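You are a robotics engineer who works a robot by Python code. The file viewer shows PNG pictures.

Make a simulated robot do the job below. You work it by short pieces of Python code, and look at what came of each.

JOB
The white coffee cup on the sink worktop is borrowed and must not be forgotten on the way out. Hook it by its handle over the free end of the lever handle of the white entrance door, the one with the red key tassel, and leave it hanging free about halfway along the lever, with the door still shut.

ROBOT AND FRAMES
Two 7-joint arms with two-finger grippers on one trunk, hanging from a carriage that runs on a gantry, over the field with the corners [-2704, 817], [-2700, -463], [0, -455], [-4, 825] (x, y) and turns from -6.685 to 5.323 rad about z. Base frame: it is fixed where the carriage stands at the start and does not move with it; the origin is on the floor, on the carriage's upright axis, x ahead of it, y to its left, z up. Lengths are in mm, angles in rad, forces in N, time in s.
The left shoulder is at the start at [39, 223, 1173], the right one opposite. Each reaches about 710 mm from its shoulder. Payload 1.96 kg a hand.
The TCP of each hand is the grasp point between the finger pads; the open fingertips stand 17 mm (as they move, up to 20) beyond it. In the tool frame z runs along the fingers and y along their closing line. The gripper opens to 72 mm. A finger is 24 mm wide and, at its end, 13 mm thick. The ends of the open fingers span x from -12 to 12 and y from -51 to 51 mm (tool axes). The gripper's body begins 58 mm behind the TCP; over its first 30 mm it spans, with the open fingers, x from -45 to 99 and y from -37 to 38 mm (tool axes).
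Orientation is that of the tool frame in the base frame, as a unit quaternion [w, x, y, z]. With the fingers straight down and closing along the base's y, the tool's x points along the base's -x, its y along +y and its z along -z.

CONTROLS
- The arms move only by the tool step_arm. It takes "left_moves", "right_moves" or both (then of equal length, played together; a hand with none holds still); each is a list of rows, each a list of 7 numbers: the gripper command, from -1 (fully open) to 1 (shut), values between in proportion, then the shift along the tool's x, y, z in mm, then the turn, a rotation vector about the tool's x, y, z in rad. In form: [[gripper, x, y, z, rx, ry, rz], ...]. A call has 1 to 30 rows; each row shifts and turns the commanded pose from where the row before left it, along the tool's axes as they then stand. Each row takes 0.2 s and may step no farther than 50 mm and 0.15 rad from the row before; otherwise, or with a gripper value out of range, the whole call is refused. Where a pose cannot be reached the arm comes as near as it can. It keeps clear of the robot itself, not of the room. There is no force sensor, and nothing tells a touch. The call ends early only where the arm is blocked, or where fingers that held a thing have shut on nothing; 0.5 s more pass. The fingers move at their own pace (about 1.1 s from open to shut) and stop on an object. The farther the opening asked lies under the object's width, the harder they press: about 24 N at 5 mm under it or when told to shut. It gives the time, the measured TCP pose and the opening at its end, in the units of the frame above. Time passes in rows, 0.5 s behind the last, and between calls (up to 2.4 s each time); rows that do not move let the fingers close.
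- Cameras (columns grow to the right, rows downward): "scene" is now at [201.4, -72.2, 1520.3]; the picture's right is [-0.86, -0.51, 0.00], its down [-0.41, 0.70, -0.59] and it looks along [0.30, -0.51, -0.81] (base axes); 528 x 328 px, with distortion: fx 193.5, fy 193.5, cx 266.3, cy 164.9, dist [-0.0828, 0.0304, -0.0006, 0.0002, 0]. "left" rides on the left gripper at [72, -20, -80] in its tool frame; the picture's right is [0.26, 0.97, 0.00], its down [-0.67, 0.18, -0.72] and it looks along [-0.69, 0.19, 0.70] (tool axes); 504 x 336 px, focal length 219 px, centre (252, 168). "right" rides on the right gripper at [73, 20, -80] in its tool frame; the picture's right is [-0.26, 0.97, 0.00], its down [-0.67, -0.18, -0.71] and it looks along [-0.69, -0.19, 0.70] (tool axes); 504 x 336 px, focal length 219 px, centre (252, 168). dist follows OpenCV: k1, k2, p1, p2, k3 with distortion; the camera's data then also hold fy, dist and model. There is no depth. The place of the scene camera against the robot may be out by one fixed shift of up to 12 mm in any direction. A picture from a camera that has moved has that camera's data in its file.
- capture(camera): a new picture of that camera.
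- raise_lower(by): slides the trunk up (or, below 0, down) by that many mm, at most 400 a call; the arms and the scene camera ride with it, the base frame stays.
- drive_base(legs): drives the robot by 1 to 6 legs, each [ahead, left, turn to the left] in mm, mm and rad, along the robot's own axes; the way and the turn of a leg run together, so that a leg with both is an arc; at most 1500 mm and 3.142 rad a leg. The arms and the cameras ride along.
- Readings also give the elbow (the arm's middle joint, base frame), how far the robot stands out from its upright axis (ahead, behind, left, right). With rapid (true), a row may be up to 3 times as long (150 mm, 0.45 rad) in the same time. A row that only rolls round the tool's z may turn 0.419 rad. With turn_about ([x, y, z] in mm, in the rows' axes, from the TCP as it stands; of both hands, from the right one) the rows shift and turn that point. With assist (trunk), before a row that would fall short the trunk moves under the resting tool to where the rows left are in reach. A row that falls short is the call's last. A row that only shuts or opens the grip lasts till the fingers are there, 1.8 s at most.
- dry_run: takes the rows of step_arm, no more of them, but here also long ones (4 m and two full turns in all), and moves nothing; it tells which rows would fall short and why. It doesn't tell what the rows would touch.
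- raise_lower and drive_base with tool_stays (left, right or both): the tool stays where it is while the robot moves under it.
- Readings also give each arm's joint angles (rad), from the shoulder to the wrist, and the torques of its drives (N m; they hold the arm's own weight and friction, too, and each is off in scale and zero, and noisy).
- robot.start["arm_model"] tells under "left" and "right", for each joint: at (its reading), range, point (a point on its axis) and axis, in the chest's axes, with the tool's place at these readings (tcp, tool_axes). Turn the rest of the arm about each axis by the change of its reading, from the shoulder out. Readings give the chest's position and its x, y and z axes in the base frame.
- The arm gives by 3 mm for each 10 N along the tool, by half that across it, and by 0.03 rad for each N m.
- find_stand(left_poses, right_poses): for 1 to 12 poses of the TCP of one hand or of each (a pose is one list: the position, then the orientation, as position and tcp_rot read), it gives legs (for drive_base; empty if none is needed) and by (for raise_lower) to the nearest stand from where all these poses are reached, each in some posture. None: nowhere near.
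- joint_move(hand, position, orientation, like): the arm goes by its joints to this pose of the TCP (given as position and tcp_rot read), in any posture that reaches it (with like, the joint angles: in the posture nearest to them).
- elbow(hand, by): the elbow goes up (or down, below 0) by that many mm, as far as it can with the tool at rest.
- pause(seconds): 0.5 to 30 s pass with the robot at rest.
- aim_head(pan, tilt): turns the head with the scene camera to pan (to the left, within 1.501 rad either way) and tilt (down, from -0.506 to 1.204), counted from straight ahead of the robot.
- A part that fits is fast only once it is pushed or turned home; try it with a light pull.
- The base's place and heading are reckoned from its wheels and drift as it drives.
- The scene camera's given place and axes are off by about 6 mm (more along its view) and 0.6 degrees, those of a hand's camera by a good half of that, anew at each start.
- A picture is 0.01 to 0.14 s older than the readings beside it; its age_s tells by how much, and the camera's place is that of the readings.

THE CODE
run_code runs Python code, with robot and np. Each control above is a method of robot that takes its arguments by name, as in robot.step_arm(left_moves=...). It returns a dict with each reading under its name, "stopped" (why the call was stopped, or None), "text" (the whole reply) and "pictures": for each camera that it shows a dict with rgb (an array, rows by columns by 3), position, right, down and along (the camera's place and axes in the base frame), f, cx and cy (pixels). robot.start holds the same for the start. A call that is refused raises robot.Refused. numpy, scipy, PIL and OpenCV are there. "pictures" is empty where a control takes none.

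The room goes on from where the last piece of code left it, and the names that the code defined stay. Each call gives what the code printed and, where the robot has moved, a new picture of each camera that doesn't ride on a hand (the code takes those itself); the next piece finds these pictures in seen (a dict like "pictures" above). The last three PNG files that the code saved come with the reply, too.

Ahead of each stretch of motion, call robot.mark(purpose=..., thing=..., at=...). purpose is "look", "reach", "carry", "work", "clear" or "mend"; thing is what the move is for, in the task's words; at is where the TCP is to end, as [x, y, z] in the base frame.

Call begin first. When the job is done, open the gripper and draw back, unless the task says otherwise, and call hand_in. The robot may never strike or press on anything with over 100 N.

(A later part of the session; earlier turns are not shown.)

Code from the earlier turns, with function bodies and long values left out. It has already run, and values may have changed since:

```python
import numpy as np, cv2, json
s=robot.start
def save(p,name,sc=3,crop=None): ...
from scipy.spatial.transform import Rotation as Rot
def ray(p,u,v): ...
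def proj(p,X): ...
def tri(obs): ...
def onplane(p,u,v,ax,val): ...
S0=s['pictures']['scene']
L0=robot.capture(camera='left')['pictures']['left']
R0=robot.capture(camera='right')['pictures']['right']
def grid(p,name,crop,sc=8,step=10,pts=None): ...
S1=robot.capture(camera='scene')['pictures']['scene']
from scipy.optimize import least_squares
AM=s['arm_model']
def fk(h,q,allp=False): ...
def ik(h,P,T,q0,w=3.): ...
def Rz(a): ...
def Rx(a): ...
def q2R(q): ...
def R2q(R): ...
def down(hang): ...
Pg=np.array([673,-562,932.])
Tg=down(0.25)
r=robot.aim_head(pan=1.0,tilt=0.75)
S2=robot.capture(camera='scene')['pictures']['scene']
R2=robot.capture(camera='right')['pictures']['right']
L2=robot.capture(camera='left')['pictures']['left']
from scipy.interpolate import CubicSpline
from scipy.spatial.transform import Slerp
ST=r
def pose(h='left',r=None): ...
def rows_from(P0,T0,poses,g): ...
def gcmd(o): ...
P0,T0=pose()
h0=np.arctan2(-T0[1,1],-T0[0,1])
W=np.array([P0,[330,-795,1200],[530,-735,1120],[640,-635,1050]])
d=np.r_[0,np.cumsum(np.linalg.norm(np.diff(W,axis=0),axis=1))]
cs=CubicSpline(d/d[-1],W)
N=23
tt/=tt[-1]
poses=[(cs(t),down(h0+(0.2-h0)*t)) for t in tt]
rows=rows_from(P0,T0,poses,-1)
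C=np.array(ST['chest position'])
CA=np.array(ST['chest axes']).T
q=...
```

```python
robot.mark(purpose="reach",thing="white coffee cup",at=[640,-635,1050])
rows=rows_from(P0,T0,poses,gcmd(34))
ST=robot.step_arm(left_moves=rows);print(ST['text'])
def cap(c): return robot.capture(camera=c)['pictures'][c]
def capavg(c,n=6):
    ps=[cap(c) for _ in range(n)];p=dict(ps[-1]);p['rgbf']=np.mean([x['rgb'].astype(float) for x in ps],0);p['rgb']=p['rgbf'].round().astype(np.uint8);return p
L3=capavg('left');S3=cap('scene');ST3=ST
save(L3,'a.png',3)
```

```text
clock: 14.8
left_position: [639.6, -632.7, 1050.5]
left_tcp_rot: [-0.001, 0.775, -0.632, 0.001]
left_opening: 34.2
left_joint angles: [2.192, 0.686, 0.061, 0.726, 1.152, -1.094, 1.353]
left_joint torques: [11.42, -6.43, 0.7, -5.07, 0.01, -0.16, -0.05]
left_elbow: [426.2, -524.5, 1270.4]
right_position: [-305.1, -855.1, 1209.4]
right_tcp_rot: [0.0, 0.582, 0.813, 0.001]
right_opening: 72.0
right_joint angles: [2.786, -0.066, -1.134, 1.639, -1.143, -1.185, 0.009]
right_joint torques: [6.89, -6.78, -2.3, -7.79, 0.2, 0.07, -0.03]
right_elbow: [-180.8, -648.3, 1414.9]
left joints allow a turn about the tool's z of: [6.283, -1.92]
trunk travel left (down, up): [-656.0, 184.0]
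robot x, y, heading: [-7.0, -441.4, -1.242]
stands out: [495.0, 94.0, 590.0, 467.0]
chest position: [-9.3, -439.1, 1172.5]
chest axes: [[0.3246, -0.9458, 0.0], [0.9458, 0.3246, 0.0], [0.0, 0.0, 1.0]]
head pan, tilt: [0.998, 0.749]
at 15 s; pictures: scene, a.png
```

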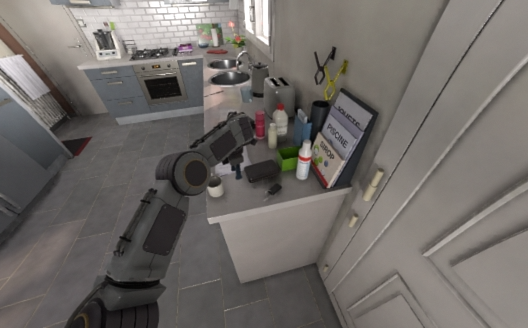

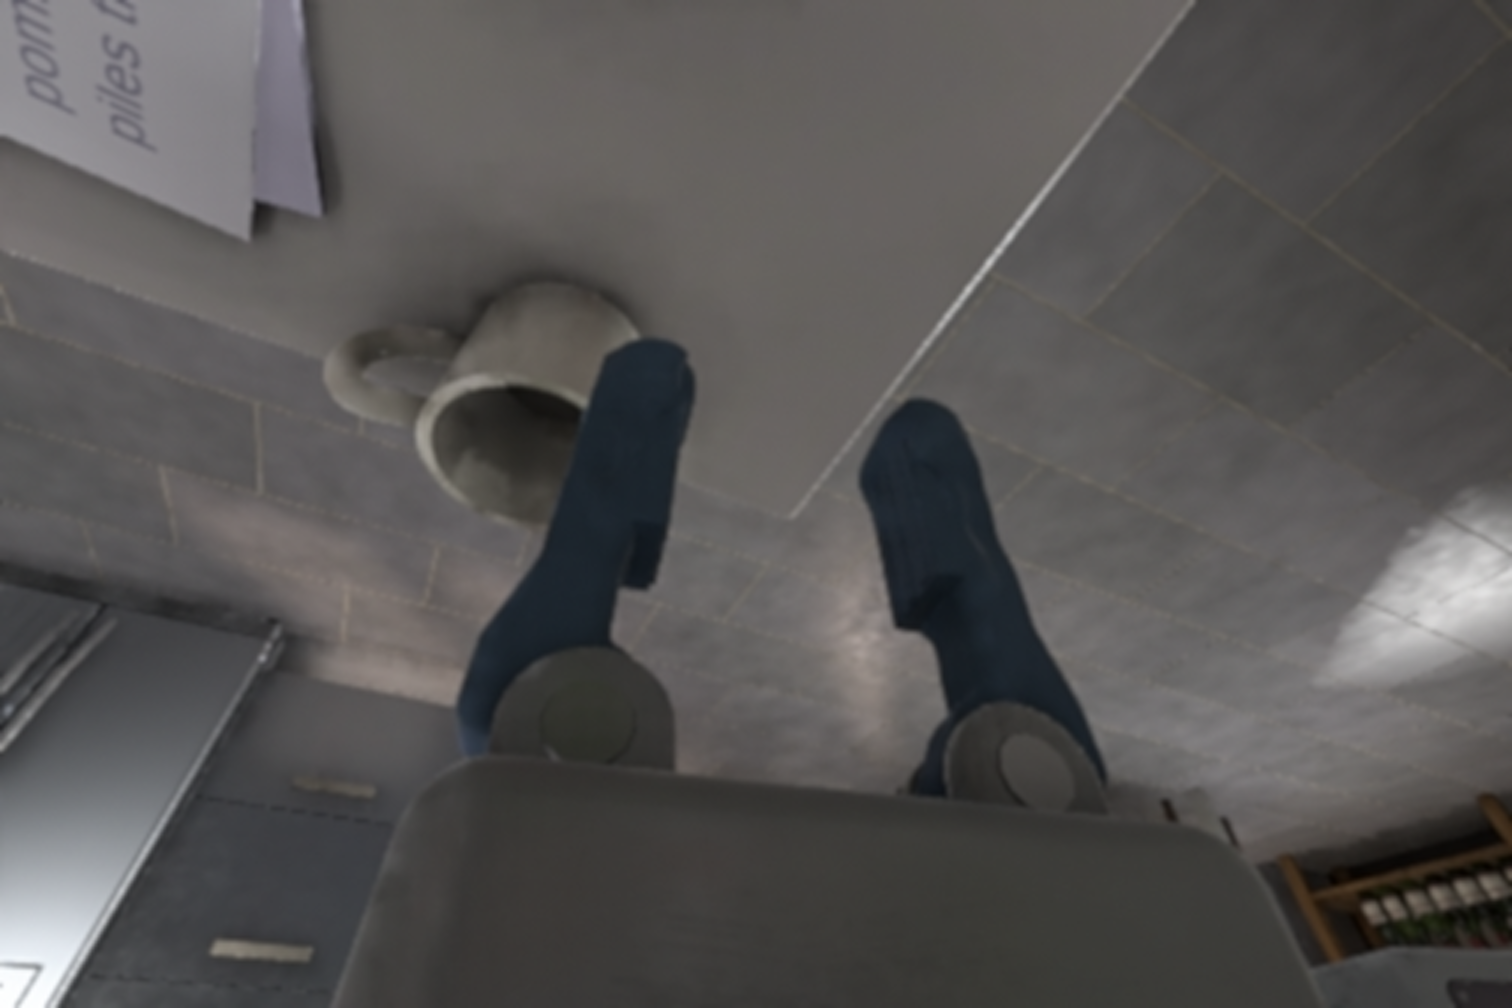

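```python
def enh(p,lo,hi):
    q=dict(p);q['rgb']=np.clip((p.get('rgbf',p['rgb']).astype(float)-lo)*255/(hi-lo),0,255).astype(np.uint8);return q
grid(enh(L3,20,150),'a.png',(100,85,225,185),10)
grid(S2,'b.png',(195,165,240,230),14)
print({k:v for k,v in L3.items() if 'rgb' not in k})
print(tri([(L3,263.5,172),(S2,207,218.5)]))
```

```text
{'position': array([ 672.4, -701.4, 1130.5]), 'right': array([-0.893, -0.451, -0.001]), 'down': array([-0.316,  0.624,  0.715]), 'along': array([-0.322,  0.639, -0.699]), 'f': 218.9, 'cx': 252.0, 'cy': 168.0, 'age_s': 0.031}
(array([ 554.498, -496.038,  912.42 ]), [5.2131883170230395, 5.213188317023069])
at 15 s; pictures: a.png, b.png
```

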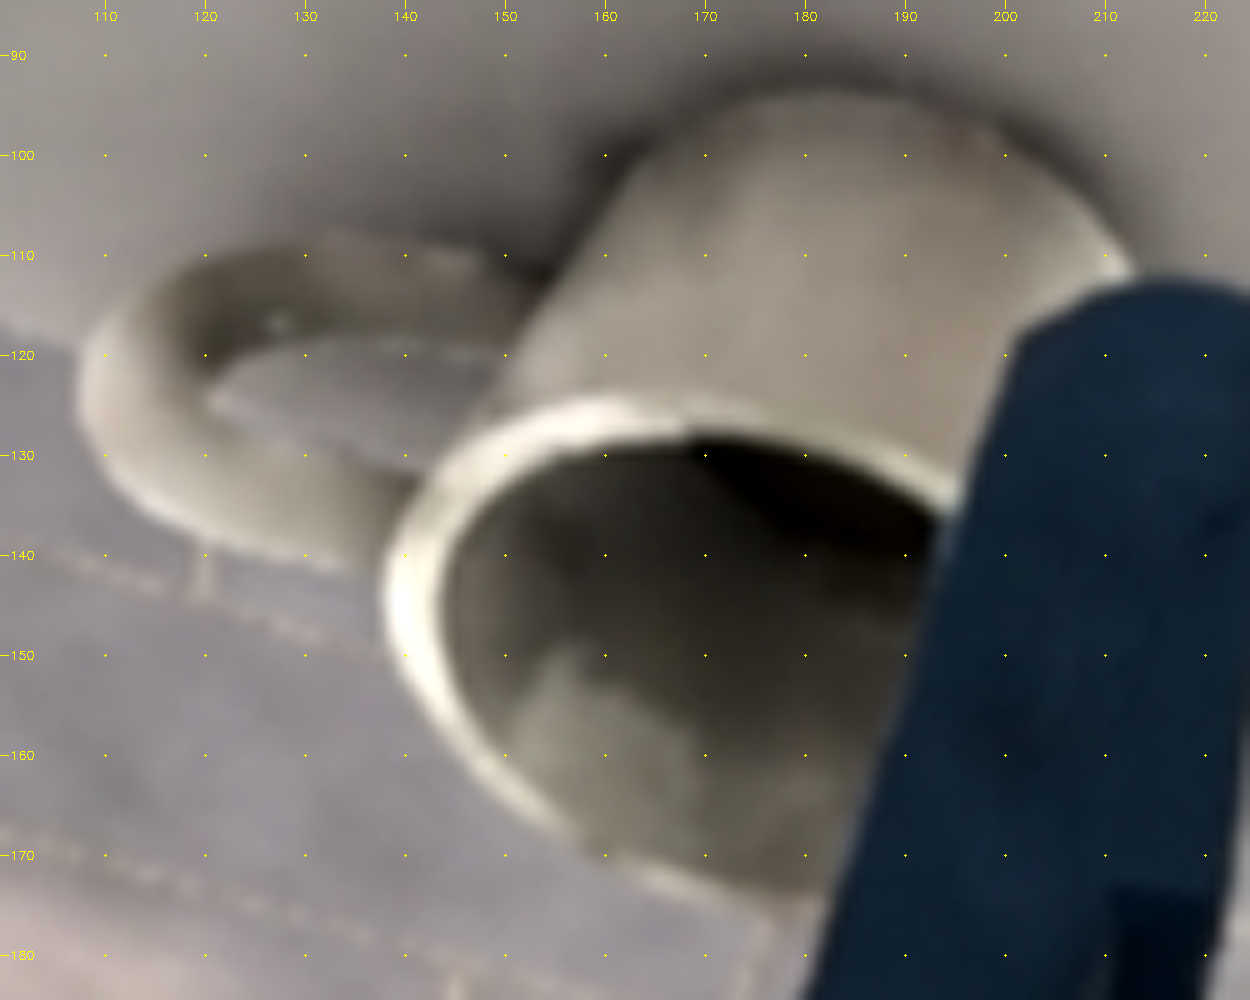

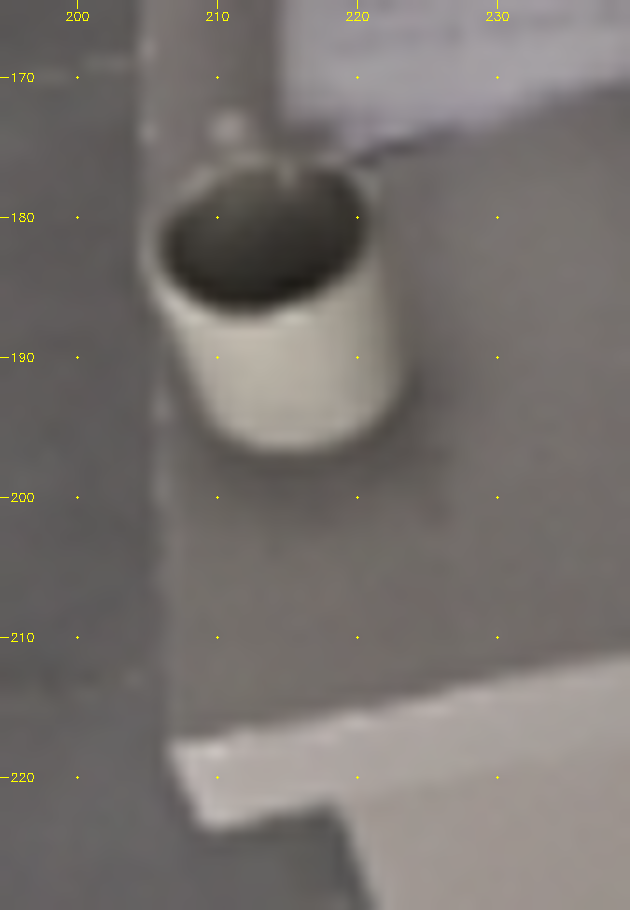

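```python
out3=[(138,145),(139.5,137.5),(143,131.5),(150,126.5),(160,124),(170,124),(180,126),(190,129.8),(140,153),(145,160),(150,164.7),(160,170.8),(170,174.3)]
in3=[(143.7,145),(145.5,138),(150,132.7),(160,128.7),(170,127.8),(180,129.5),(190,133.7),(145,153),(150,161),(155,165.5),(165,170.7),(175,173.3)]
def fitc(p,pts,z):
    X=np.array([onplane(p,u,v,2,z)[:2] for u,v in pts])
    r=least_squares(lambda a:np.linalg.norm(X-a[:2],axis=1)-a[2],np.r_[X.mean(0),30]);return r.x,np.abs(r.fun).max()
for z in (940,950,960,970,980):
    print(z,fitc(L3,out3,z),fitc(L3,in3,z),onplane(S2,213.2,181.3,2,z),np.linalg.norm(onplane(S2,204.7,182.8,2,z)-onplane(S2,221.7,179.8,2,z)))
bot=[(165,99.5),(172,95),(182,93.2),(192,94.7),(200,98.3),(207,104),(212,110)]
for z in (870,880,890,900,910):print(z,fitc(L3,bot,z))
```

```text
940 (array([ 676.184, -509.206,   40.277]), np.float64(0.4527801908343534)) (array([ 674.847, -508.854,   35.992]), np.float64(0.6708339364236338)) [ 714.929 -527.061  940.   ] 70.66521262459675
950 (array([ 675.985, -519.295,   38.163]), np.float64(0.4290122017386153)) (array([ 674.718, -518.961,   34.103]), np.float64(0.6356195571480683)) [ 705.245 -528.504  950.   ] 69.4827291469429
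960 (array([ 675.786, -529.384,   36.049]), np.float64(0.4052442127826055)) (array([ 674.59 , -529.069,   32.214]), np.float64(0.6004051776698205)) [ 695.56  -529.947  960.   ] 68.30024566928894
970 (array([ 675.588, -539.473,   33.934]), np.float64(0.381476223657522)) (array([ 674.461, -539.176,   30.324]), np.float64(0.5651907981208062)) [ 685.876 -531.391  970.   ] 67.11776219163515
980 (array([ 675.389, -549.562,   31.82 ]), np.float64(0.35770823466728174)) (array([ 674.333, -549.283,   28.435]), np.float64(0.5299764187108131)) [ 676.192 -532.834  980.   ] 65.93527871398125
870 (array([ 675.61 , -510.676,   37.192]), np.float64(0.27962793343887427))
880 (array([ 675.487, -517.998,   35.764]), np.float64(0.26889365577469704))
890 (array([ 675.364, -525.319,   34.337]), np.float64(0.2581593781374565))
900 (array([ 675.24 , -532.641,   32.909]), np.float64(0.24742510043638077))
910 (array([ 675.117, -539.962,   31.481]), np.float64(0.23669082275202769))
at 15 s; pictures: none, as the robot has not moved
```

```python
for z in (930,935,940,945):
    X=onplane(L3,114,123,2,z);print(X,np.arctan2(X[1]+534.5,X[0]-675.5))
def line(P0,T0,P1,T1,step=30,rstep=0.12,ease=True,n=None):
    ang=np.linalg.norm(Rot.from_matrix(T0.T@T1).as_rotvec())
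    n=n or int(max(1,np.ceil(np.linalg.norm(P1-P0)/step),np.ceil(ang/rstep)))
    w=np.r_[0.5,np.ones(n-1),0.5] if ease else np.ones(n)
    tt=w.cumsum()/w.sum();sl=Slerp([0,1],Rot.from_matrix([T0,T1]))
    return [(P0+(P1-P0)*t,sl(min(t,1)).as_matrix()) for t in tt]
def go(P1,T1,g,h='left',**k):
    global ST
    P0,T0=pose(h)
    rows=rows_from(P0,T0,line(P0,T0,np.array(P1,float),T1,**k),g)
    ST=robot.step_arm(**{h+'_moves':rows})
    print(ST['stopped'],ST[h+'_position'],ST[h+'_tcp_rot'],ST[h+'_opening'],ST[h+'_joint angles'],ST[h+'_joint torques'])
robot.mark(purpose="reach",thing="white coffee cup",at=[643,-543,1012])
go([643,-543,1012],down(0.3),gcmd(34))
L4=capavg('left');ST4=ST
save(L4,'a.png',3)
```

```text
[ 745.046 -512.816  930.   ] 0.3022401211997989
[ 743.234 -517.519  935.   ] 0.2456380530973893
[ 741.422 -522.222  940.   ] 0.1841413710322843
[ 739.611 -526.925  945.   ] 0.11761414938306138
None [642.1, -543.4, 1012.0] [0.0, 0.805, -0.593, 0.001] 34.2 [2.571, 1.007, 0.021, 1.103, 1.213, -0.693, 1.379] [7.94, -11.13, 3.56, -3.84, 0.02, -0.02, 0.01]
at 17 s; pictures: scene, a.png
```

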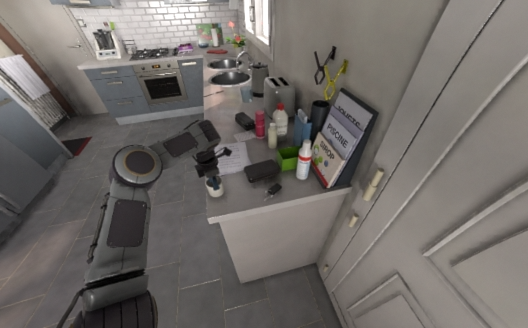

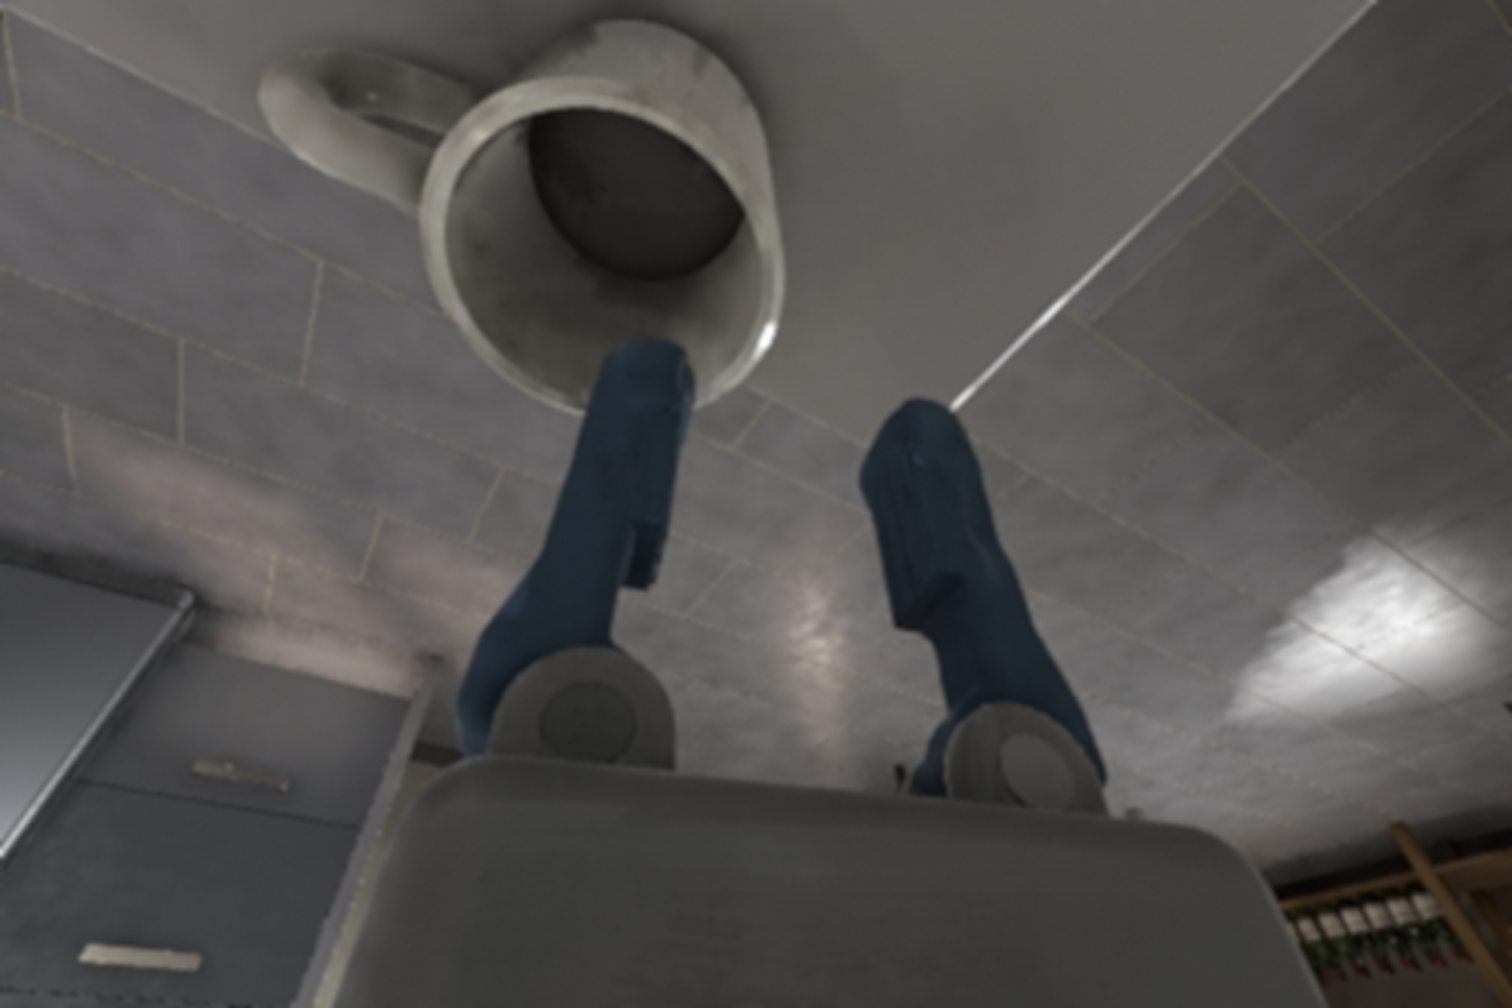

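```python
grid(enh(L4,20,160),'a.png',(78,0,270,145),8)
grid(enh(L4,30,130),'b.png',(78,5,170,80),14)
```

```text
at 17 s; pictures: a.png, b.png
```

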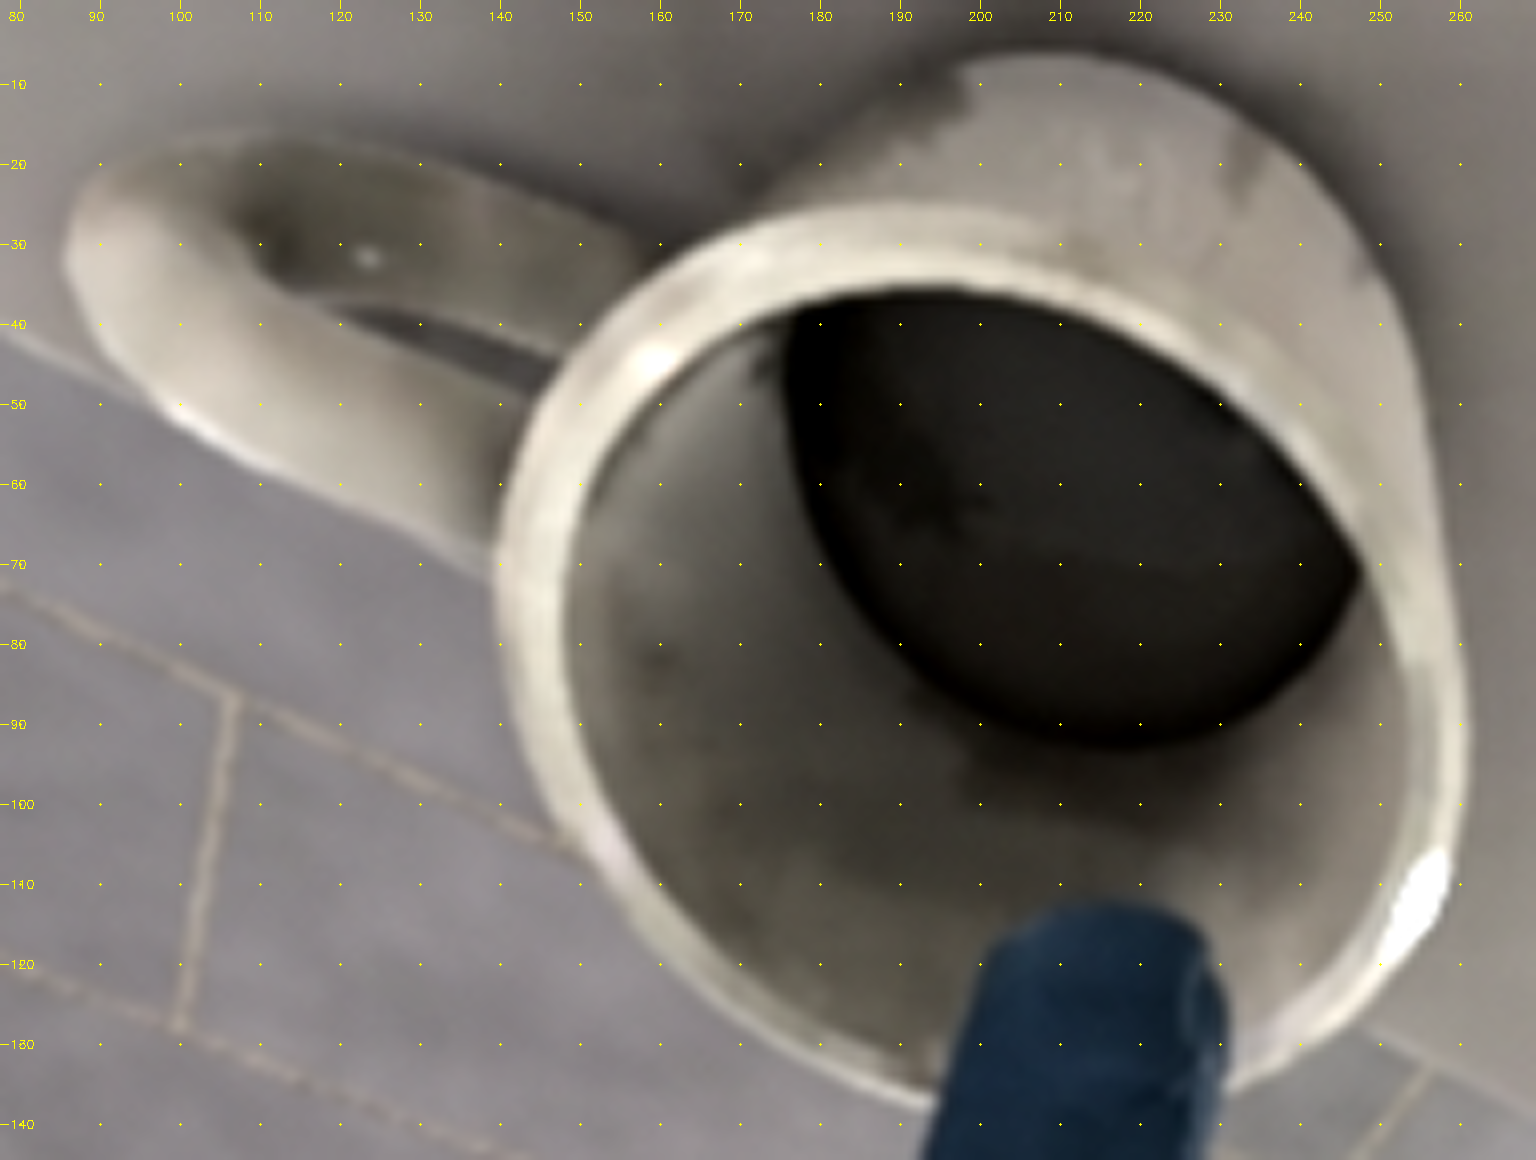

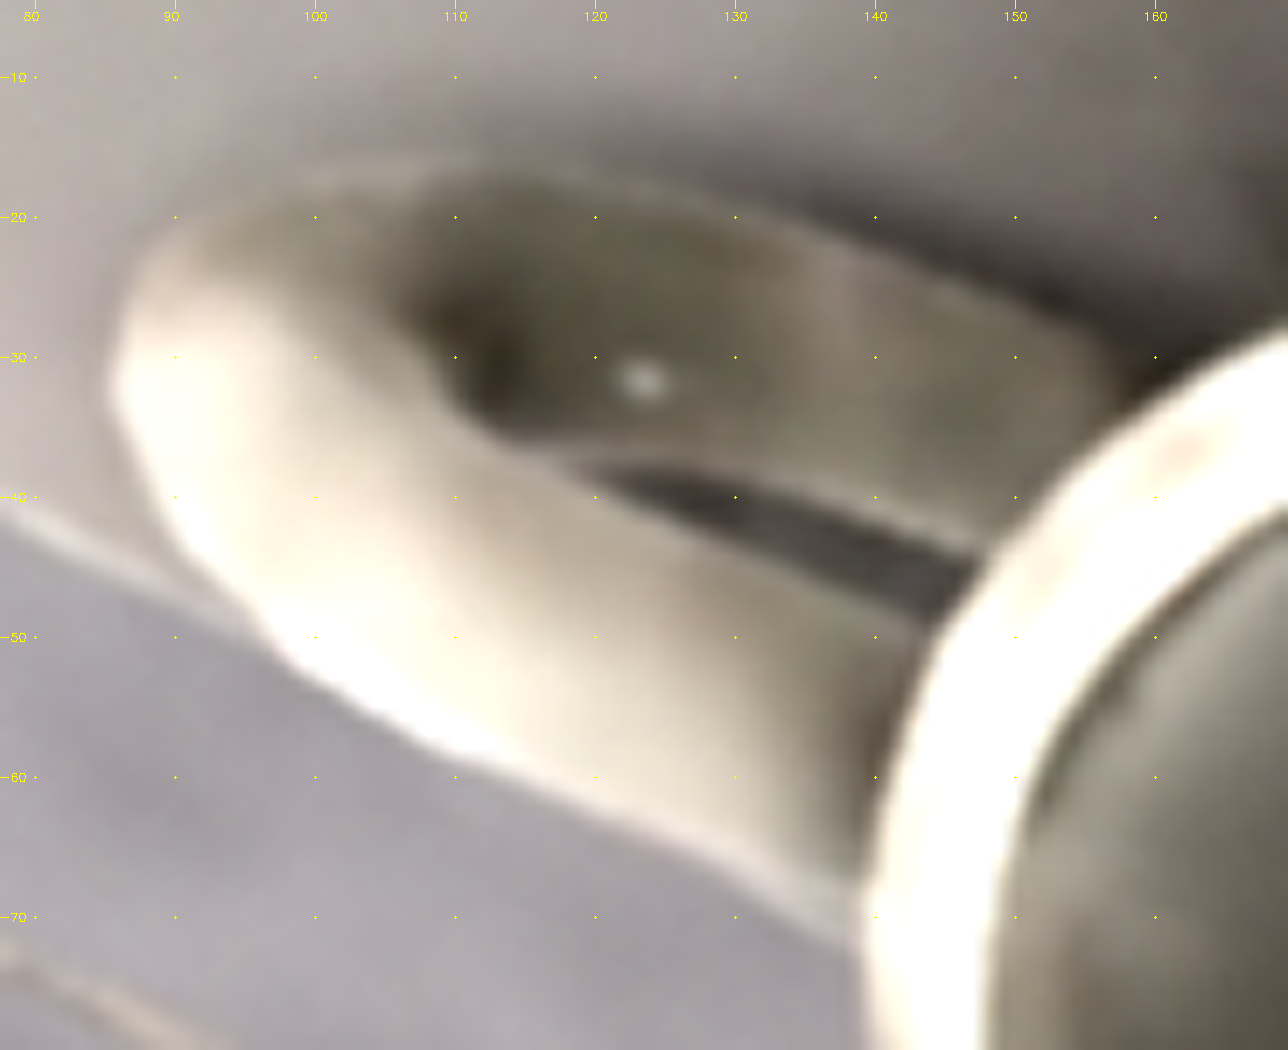

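```python
out4=[(139.2,73),(140.7,60),(144,50),(150,42),(160,32.5),(170,27.6),(180,25.2),(190,24.7),(200,25.3),(141,88),(146,100.5),(155,113.5),(165,124),(178,133),(190,138),(235,134.5),(245,128),(255,117),(259.5,106),(261.3,92)]
in4=[(148,76),(150,62),(156,52),(165,43),(178,37),(192,35.3),(205,36.5),(220,42),(235,52.5),(245,65),(251,78),(253.7,93),(251,109),(245,119.5),(237,127),(150,92),(157,106),(167,119),(180,129),(190,133.5)]
ho3=[(107.2,123),(108.5,118),(113,113),(120,109.5),(130,107.8),(140,108.5),(147,110),(108.3,129),(113,135),(120,138.7),(128,140.5),(135,142)]
hi3=[(120.3,124),(124,120.5),(130,118.7),(138,118.5),(147,119.7),(124,127.5),(130,129.5),(140,131.5)]
ho4=[(85.3,32),(86.5,25.5),(90,20.5),(98,17),(108,15.5),(120,16.5),(130,18.7),(140,22),(150,26),(88,40),(93,46.5),(100,53),(110,58.7),(120,63),(130,67.5),(137,71.5)]
hi4=[(110,33),(115,37),(122,40.3),(130,43.7),(140,48),(124,37.5),(132,39),(140,41.5),(146,43.8)]
th=np.linspace(0,2*np.pi,721)
def raydist(o,d,Cv):
    V=Cv-o;return np.sqrt(np.maximum((V*V).sum(1)-(V@d)**2,0))
def rimres(a,obs):
    Cv=np.stack([a[0]+a[3]*np.cos(th),a[1]+a[3]*np.sin(th),a[2]+0*th],1);res=[]
    for (o,d),sg in obs:
        X=o+d*(a[2]-o[2])/d[2];s_=np.sign(np.hypot(X[0]-a[0],X[1]-a[1])-a[3])
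        res.append(s_*raydist(o,d,Cv).min()-sg*a[4])
    return np.array(res)
obs=[(ray(L3,*x),1) for x in out3]+[(ray(L3,*x),-1) for x in in3]+[(ray(L4,*x),1) for x in out4]+[(ray(L4,*x),-1) for x in in4]
rr=least_squares(rimres,[675,-535,965,33,2],args=(obs,));RIM=rr.x;print(RIM,rr.fun.std())
ph=np.linspace(-np.pi/2,np.pi/2,300)
def hcurve(b):
    # b: r0 (start of the curved part), A (its reach), zc (below rim), B (half height), n
    r0,A,zc,B,n=b
    k=(np.abs(np.cos(ph))**n+np.abs(np.sin(ph))**n)**(-1/n)
    r=r0+A*k*np.cos(ph);z=zc+B*k*np.sin(ph)
    e=np.linspace(28,r0,40)
    return np.r_[e,r,e[::-1]],np.r_[0*e+zc-B,z,0*e+zc+B]
def hres_local(b,rb,rw,obs):
    r,z=hcurve(b);Cv=np.stack([r,0*r,z],1);S=np.array([1,rb/rw,1]);res=[]
    poly=np.stack([r,z],1).astype(np.float32)
    for (o,d),sg in obs:
        o=o*S;d=d*S;d/=np.linalg.norm(d);X=o-d*o[1]/d[1]
        ins=cv2.pointPolygonTest(poly,(float(max(X[0],29)),float(X[2])),False)
        res.append(-ins*raydist(o,d,Cv).min()-sg*rb)
    return np.array(res)
hobs=[(ray(L3,*x),1) for x in ho3]+[(ray(L3,*x),-1) for x in hi3]+[(ray(L4,*x),1) for x in ho4]+[(ray(L4,*x),-1) for x in hi4[2:]]
def hres(a):
    R=Rz(a[0]).T
    return np.r_[hres_local(a[1:6],a[6],a[7],[((R@(o-RIM[:3]),R@d),sg) for (o,d),sg in hobs]),0.3*(a[5]-2)]
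hr=least_squares(hres,[0.25,40,30,-30,20,2,4,6],diff_step=1e-3);HA=hr.x;print(HA,hr.fun.std())
J=hr.jac;print(np.sqrt(np.diag(np.linalg.inv(J.T@J)))*0.4)
bot4=[(190,10.5),(198,7),(208,6),(220,8),(232,14),(242,22.5),(250,34)]
for z in (890,895,900,905,910):print(z,fitc(L3,bot,z),fitc(L4,bot4,z))
```

```text
[ 673.61  -540.617  971.346   32.273    1.899] 0.5775642035184054
[  0.241  37.898  36.441 -31.231  19.82    2.387   0.044 -32.283] 0.03479212694672232
[  0.008   0.181   0.359   0.244   0.245   0.037   0.078 152.493]
890 (array([ 675.364, -525.319,   34.337]), np.float64(0.2581593781374565)) (array([ 672.63 , -531.606,   36.487]), np.float64(0.1284384121407669))
895 (array([ 675.302, -528.98 ,   33.623]), np.float64(0.25279223924558636)) (array([ 672.846, -533.481,   35.578]), np.float64(0.12524024444929438))
900 (array([ 675.24 , -532.641,   32.909]), np.float64(0.24742510043638077)) (array([ 673.062, -535.356,   34.67 ]), np.float64(0.12204207674579237))
905 (array([ 675.179, -536.301,   32.195]), np.float64(0.24205796153417936)) (array([ 673.278, -537.23 ,   33.761]), np.float64(0.11884390910833531))
910 (array([ 675.117, -539.962,   31.481]), np.float64(0.23669082275202769)) (array([ 673.494, -539.105,   32.853]), np.float64(0.11564574146053985))
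at 17 s; pictures: none, as the robot has not moved
```

```python
def hres_local(b,rb,rw,obs):
    r,z=hcurve(b);Cv=np.stack([r,0*r,z],1);S=np.array([1,rb/rw,1]);res=[]
    poly=np.stack([r,z],1).astype(np.float32)
    for (o,d),sg in obs:
        o=o*S;d=d*S;d/=np.linalg.norm(d);X=o-d*o[1]/d[1]
        ins=cv2.pointPolygonTest(poly,(float(max(X[0],29)),float(X[2])),False)
        ds=raydist(o,d,Cv);i=ds.argmin();V=Cv[i]-o;n=V-(V@d)*d;n/=np.linalg.norm(n)+1e-9
        res.append((-ins*ds[i]-sg*rb)/np.linalg.norm(n*S))
    return np.array(res)
def joint(a):
    rim=a[:5];h=a[5:13];dl=np.r_[a[13],0,0]
    ob=[((o+dl*(i<len(out3)+len(in3)),d),sg) for i,((o,d),sg) in enumerate(obs)]
    R=Rz(h[0]).T
    hb=[((R@(o+dl*(i<len(ho3)+len(hi3))-rim[:3]),R@d),sg) for i,((o,d),sg) in enumerate(hobs)]
    return np.r_[rimres(rim,ob),hres_local(h[1:6],h[6],h[7],hb),0.3*(h[5]-2)]
jr=least_squares(joint,np.r_[RIM,0.25,40,30,-30,20,2,4,6,0.5],x_scale=np.r_[np.ones(5),0.02,1,1,1,1,.1,1,1,1])
print(jr.x,jr.fun.std());J=jr.jac;print(np.sqrt(np.diag(np.linalg.inv(J.T@J)))*0.3)
RIM=jr.x[:5];HA=jr.x[5:13]
import matplotlib;matplotlib.use('Agg')
```

```text
[ 673.287 -541.044  971.861   31.938    1.892    0.159   46.391   18.433
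  -28.98    18.465    2.129    5.406    5.66    -1.544] 0.3774894799126209
[0.068 0.198 0.261 0.086 0.038 0.005 1.905 1.8   0.365 0.163 0.161 0.141
 0.091 0.111]
Traceback (most recent call last):
  File "code14", line 20, in <module>
    import matplotlib;matplotlib.use('Agg')
    ^^^^^^^^^^^^^^^^^
ModuleNotFoundError: No module named 'matplotlib'
at 17 s; pictures: none, as the robot has not moved
```

```python
Pg=np.array([642.6,-550.3,960.])
robot.mark(purpose="reach",thing="white coffee cup",at=list(Pg))
go(Pg,down(0.3),gcmd(34),step=15)
L5=capavg('left');ST5=ST
def cup_pts(c,R,HA=None):
    HA=HA if HA is not None else globals()['HA']
    t=np.linspace(0,2*np.pi,48,endpoint=False)
    rim=np.stack([RIM[3]*np.cos(t),RIM[3]*np.sin(t),0*t],1)
    r,z=hcurve(HA[1:6]);h=np.stack([r,0*r,z],1)[::8]
    return np.r_[rim,h]@R.T+c
grid(enh(L5,10,170),'a.png',(0,0,380,260),4,20,pts=proj(L5,cup_pts(RIM[:3],Rz(HA[0]))))
```

```text
None [644.1, -549.9, 960.0] [0.001, 0.806, -0.593, -0.001] 34.2 [2.416, 1.065, 0.098, 1.119, 1.086, -0.628, 1.466] [8.79, -9.63, 3.5, -3.46, -0.07, 0.05, 0.0]
at 18 s; pictures: scene, a.png
```

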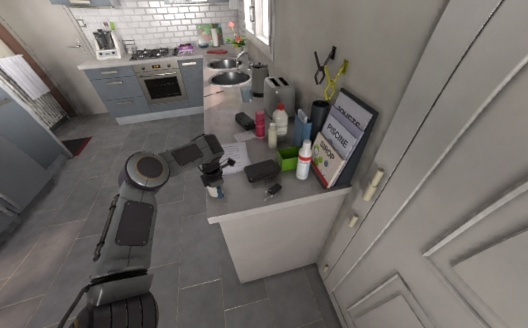

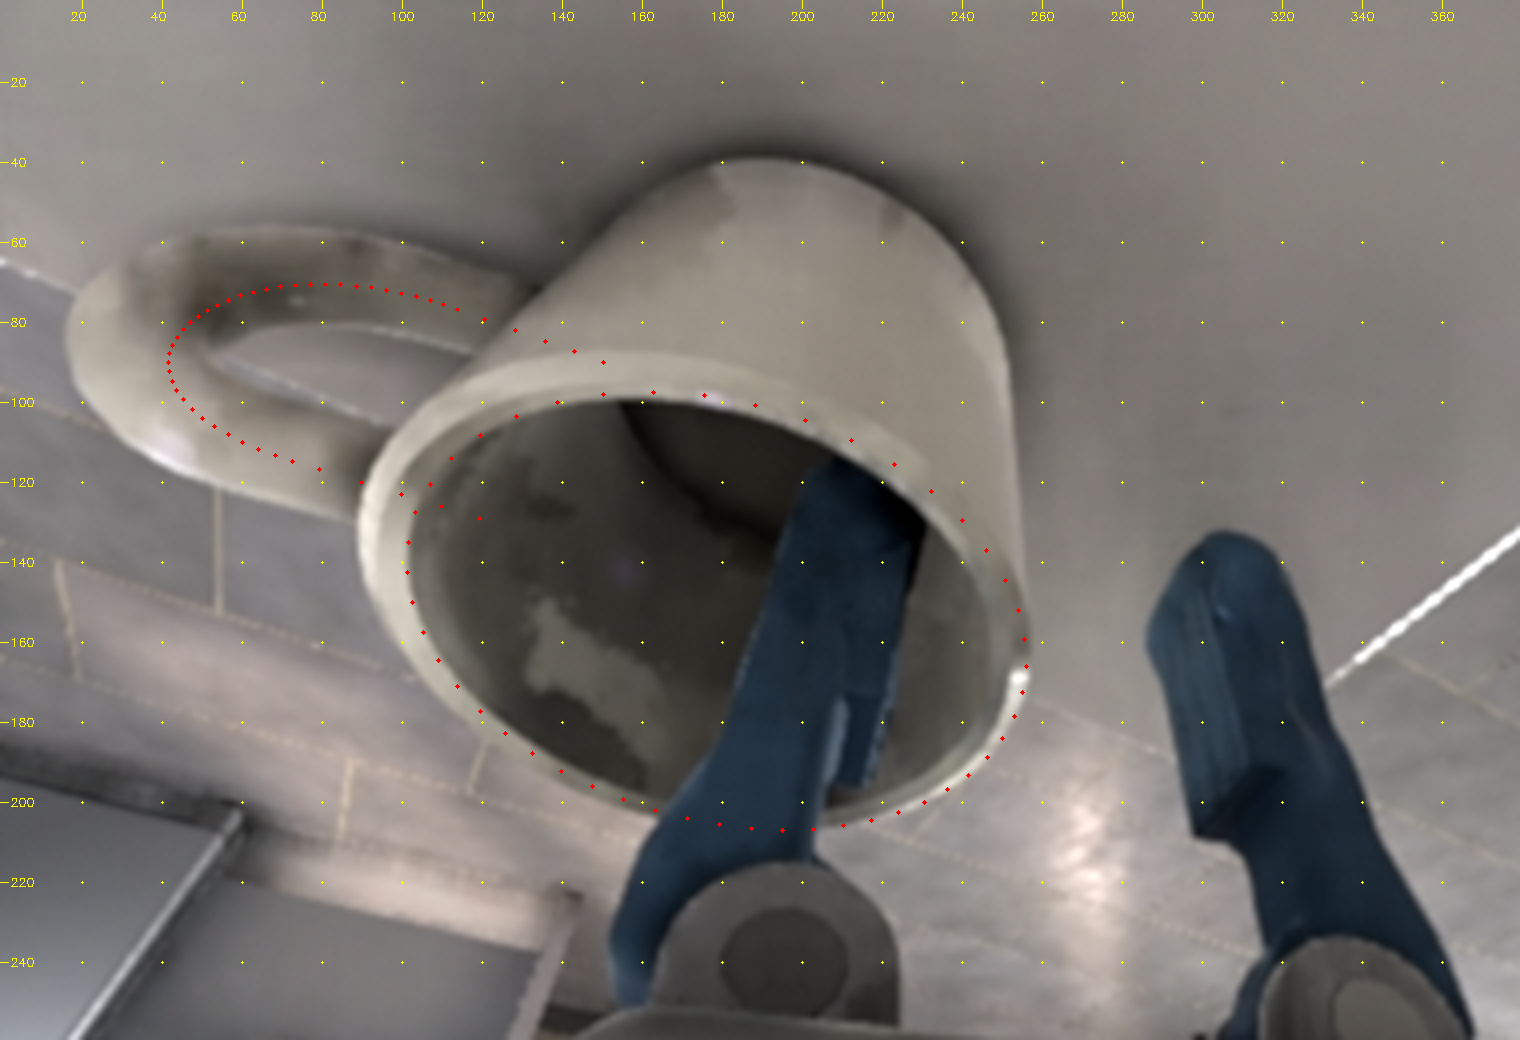

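```python
ST=robot.step_arm(left_moves=[[1,0,0,0,0,0,0]]);print(ST['stopped'],ST['left_opening'],ST['left_position'])
L6=capavg('left');ST6=ST
robot.mark(purpose="carry",thing="white coffee cup",at=[632,-560,1035])
P0,T0=pose()
poses=[(P0+np.array(d),T0) for d in ([0,0,6],[0,0,20],[-2,-2,40],[-6,-5,60],[-11,-10,75])]
ST=robot.step_arm(left_moves=rows_from(P0,T0,poses,1));print(ST['text'])
L7=capavg('left');ST7=ST
grid(enh(L6,10,170),'a.png',(0,0,380,260),3,20)
grid(enh(L7,10,170),'b.png',(0,20,280,230),6,10)
```

```text
None 4.7 [644.1, -549.8, 959.9]
clock: 21.4
left_position: [631.9, -560.7, 1036.3]
left_tcp_rot: [0.001, 0.806, -0.593, 0.0]
left_opening: 7.0
left_joint angles: [2.576, 0.939, 0.047, 1.107, 1.26, -0.737, 1.403]
left_joint torques: [8.17, -10.99, 3.33, -4.26, 0.09, -0.08, -0.05]
left_elbow: [449.5, -435.9, 1287.9]
right_position: [-305.1, -855.1, 1209.4]
right_tcp_rot: [-0.001, 0.582, 0.813, 0.0]
right_opening: 72.0
right_joint angles: [2.787, -0.065, -1.133, 1.637, -1.145, -1.189, 0.012]
right_joint torques: [7.22, -6.64, -2.31, -7.85, 0.18, 0.07, -0.02]
right_elbow: [-182.0, -646.9, 1415.0]
left joints allow a turn about the tool's z of: [6.109, -1.745]
trunk travel left (down, up): [-656.0, 184.0]
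robot x, y, heading: [-7.0, -441.4, -1.242]
stands out: [424.0, 94.0, 610.0, 467.0]
chest position: [-8.8, -439.1, 1171.7]
chest axes: [[0.3246, -0.9458, 0.0], [0.9458, 0.3246, 0.0], [0.0, 0.0, 1.0]]
head pan, tilt: [0.998, 0.749]
at 21 s; pictures: scene, a.png, b.png
```

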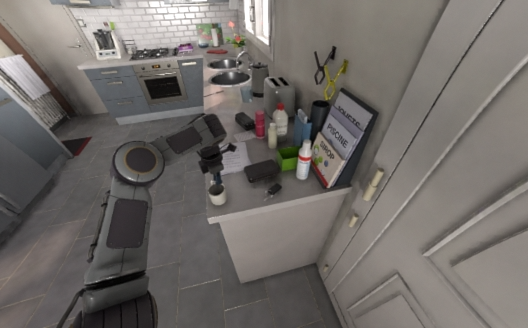

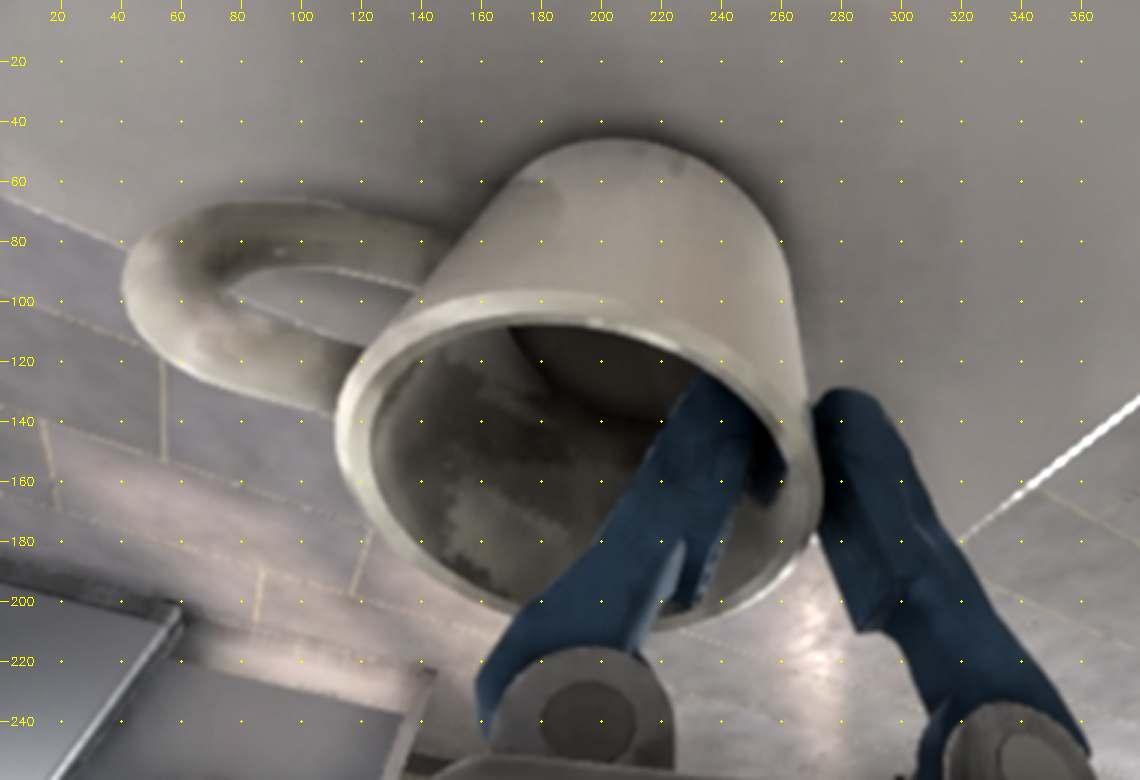

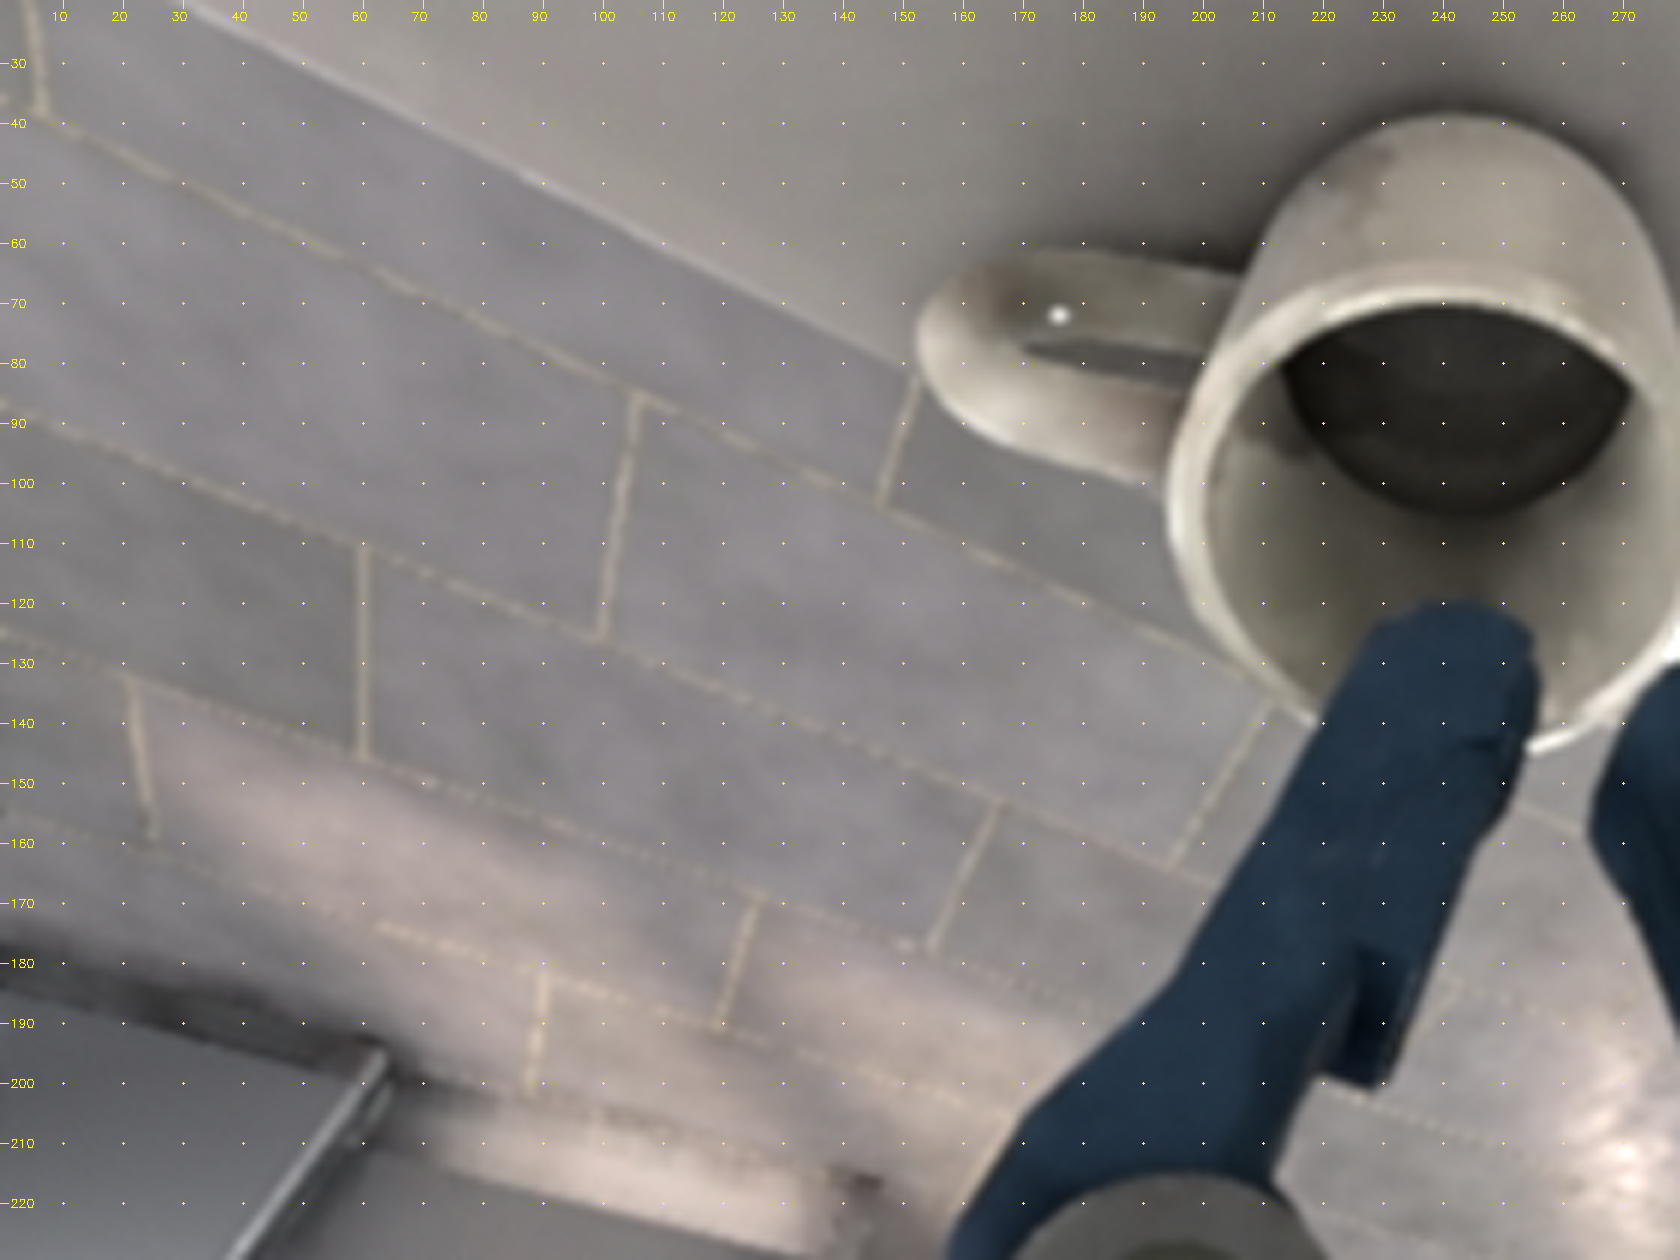

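```python
print(ST7['stopped']);print(ST6['text'])
r=robot.capture(camera='left');print(r['text'])
L8=capavg('left')
save(L8,'a.png',3)
grid(enh(L8,10,170),'b.png',(140,25,310,160),8,10)
S8=cap('scene')
a=np.hstack([S2['rgb'][150:235,180:260],S8['rgb'][150:235,180:260]]);save(a,'c.png',8)
print(rows_from(P0,T0,poses,1))
```

```text
None
clock: 19.8
left_position: [644.1, -549.8, 959.9]
left_tcp_rot: [0.001, 0.806, -0.593, -0.001]
left_opening: 4.7
left_joint angles: [2.416, 1.065, 0.098, 1.119, 1.086, -0.628, 1.468]
left_joint torques: [8.33, -10.52, 3.65, -3.88, -0.12, -0.08, -0.04]
left_elbow: [462.0, -429.3, 1251.7]
right_position: [-305.1, -855.1, 1209.4]
right_tcp_rot: [-0.001, 0.582, 0.813, 0.0]
right_opening: 72.0
right_joint angles: [2.787, -0.065, -1.133, 1.635, -1.145, -1.19, 0.012]
right_joint torques: [7.12, -6.58, -2.25, -7.67, 0.19, 0.05, -0.02]
right_elbow: [-182.0, -646.9, 1415.0]
left joints allow a turn about the tool's z of: [6.109, -1.745]
trunk travel left (down, up): [-656.0, 184.0]
robot x, y, heading: [-7.0, -441.4, -1.242]
stands out: [417.0, 94.0, 622.0, 467.0]
chest position: [-8.8, -439.0, 1171.7]
chest axes: [[0.3246, -0.9458, -0.0001], [0.9458, 0.3246, 0.0], [0.0, -0.0001, 1.0]]
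head pan, tilt: [0.998, 0.749]
taken
[[1.0, -0.0025527146562374227, 0.016766421615381007, -5.999976030848298, 0.0, 0.0, 0.0], [1.0, -0.00595633419788732, 0.03912165043588901, -13.999944071979362, 0.0, 0.0, 0.0], [1.0, 1.3056616135034207, 2.5604666793836333, -19.99348039073712, 0.0, 0.0, 0.0], [1.0, 1.6651429610091808, 4.767441303042983, -19.98746613108929, 0.0, 0.0, 0.0], [1.0, 3.27904486925327, 6.30336257236936, -14.98384079689451, 0.0, 0.0, 0.0]]
at 21 s; pictures: a.png, b.png, c.png
```

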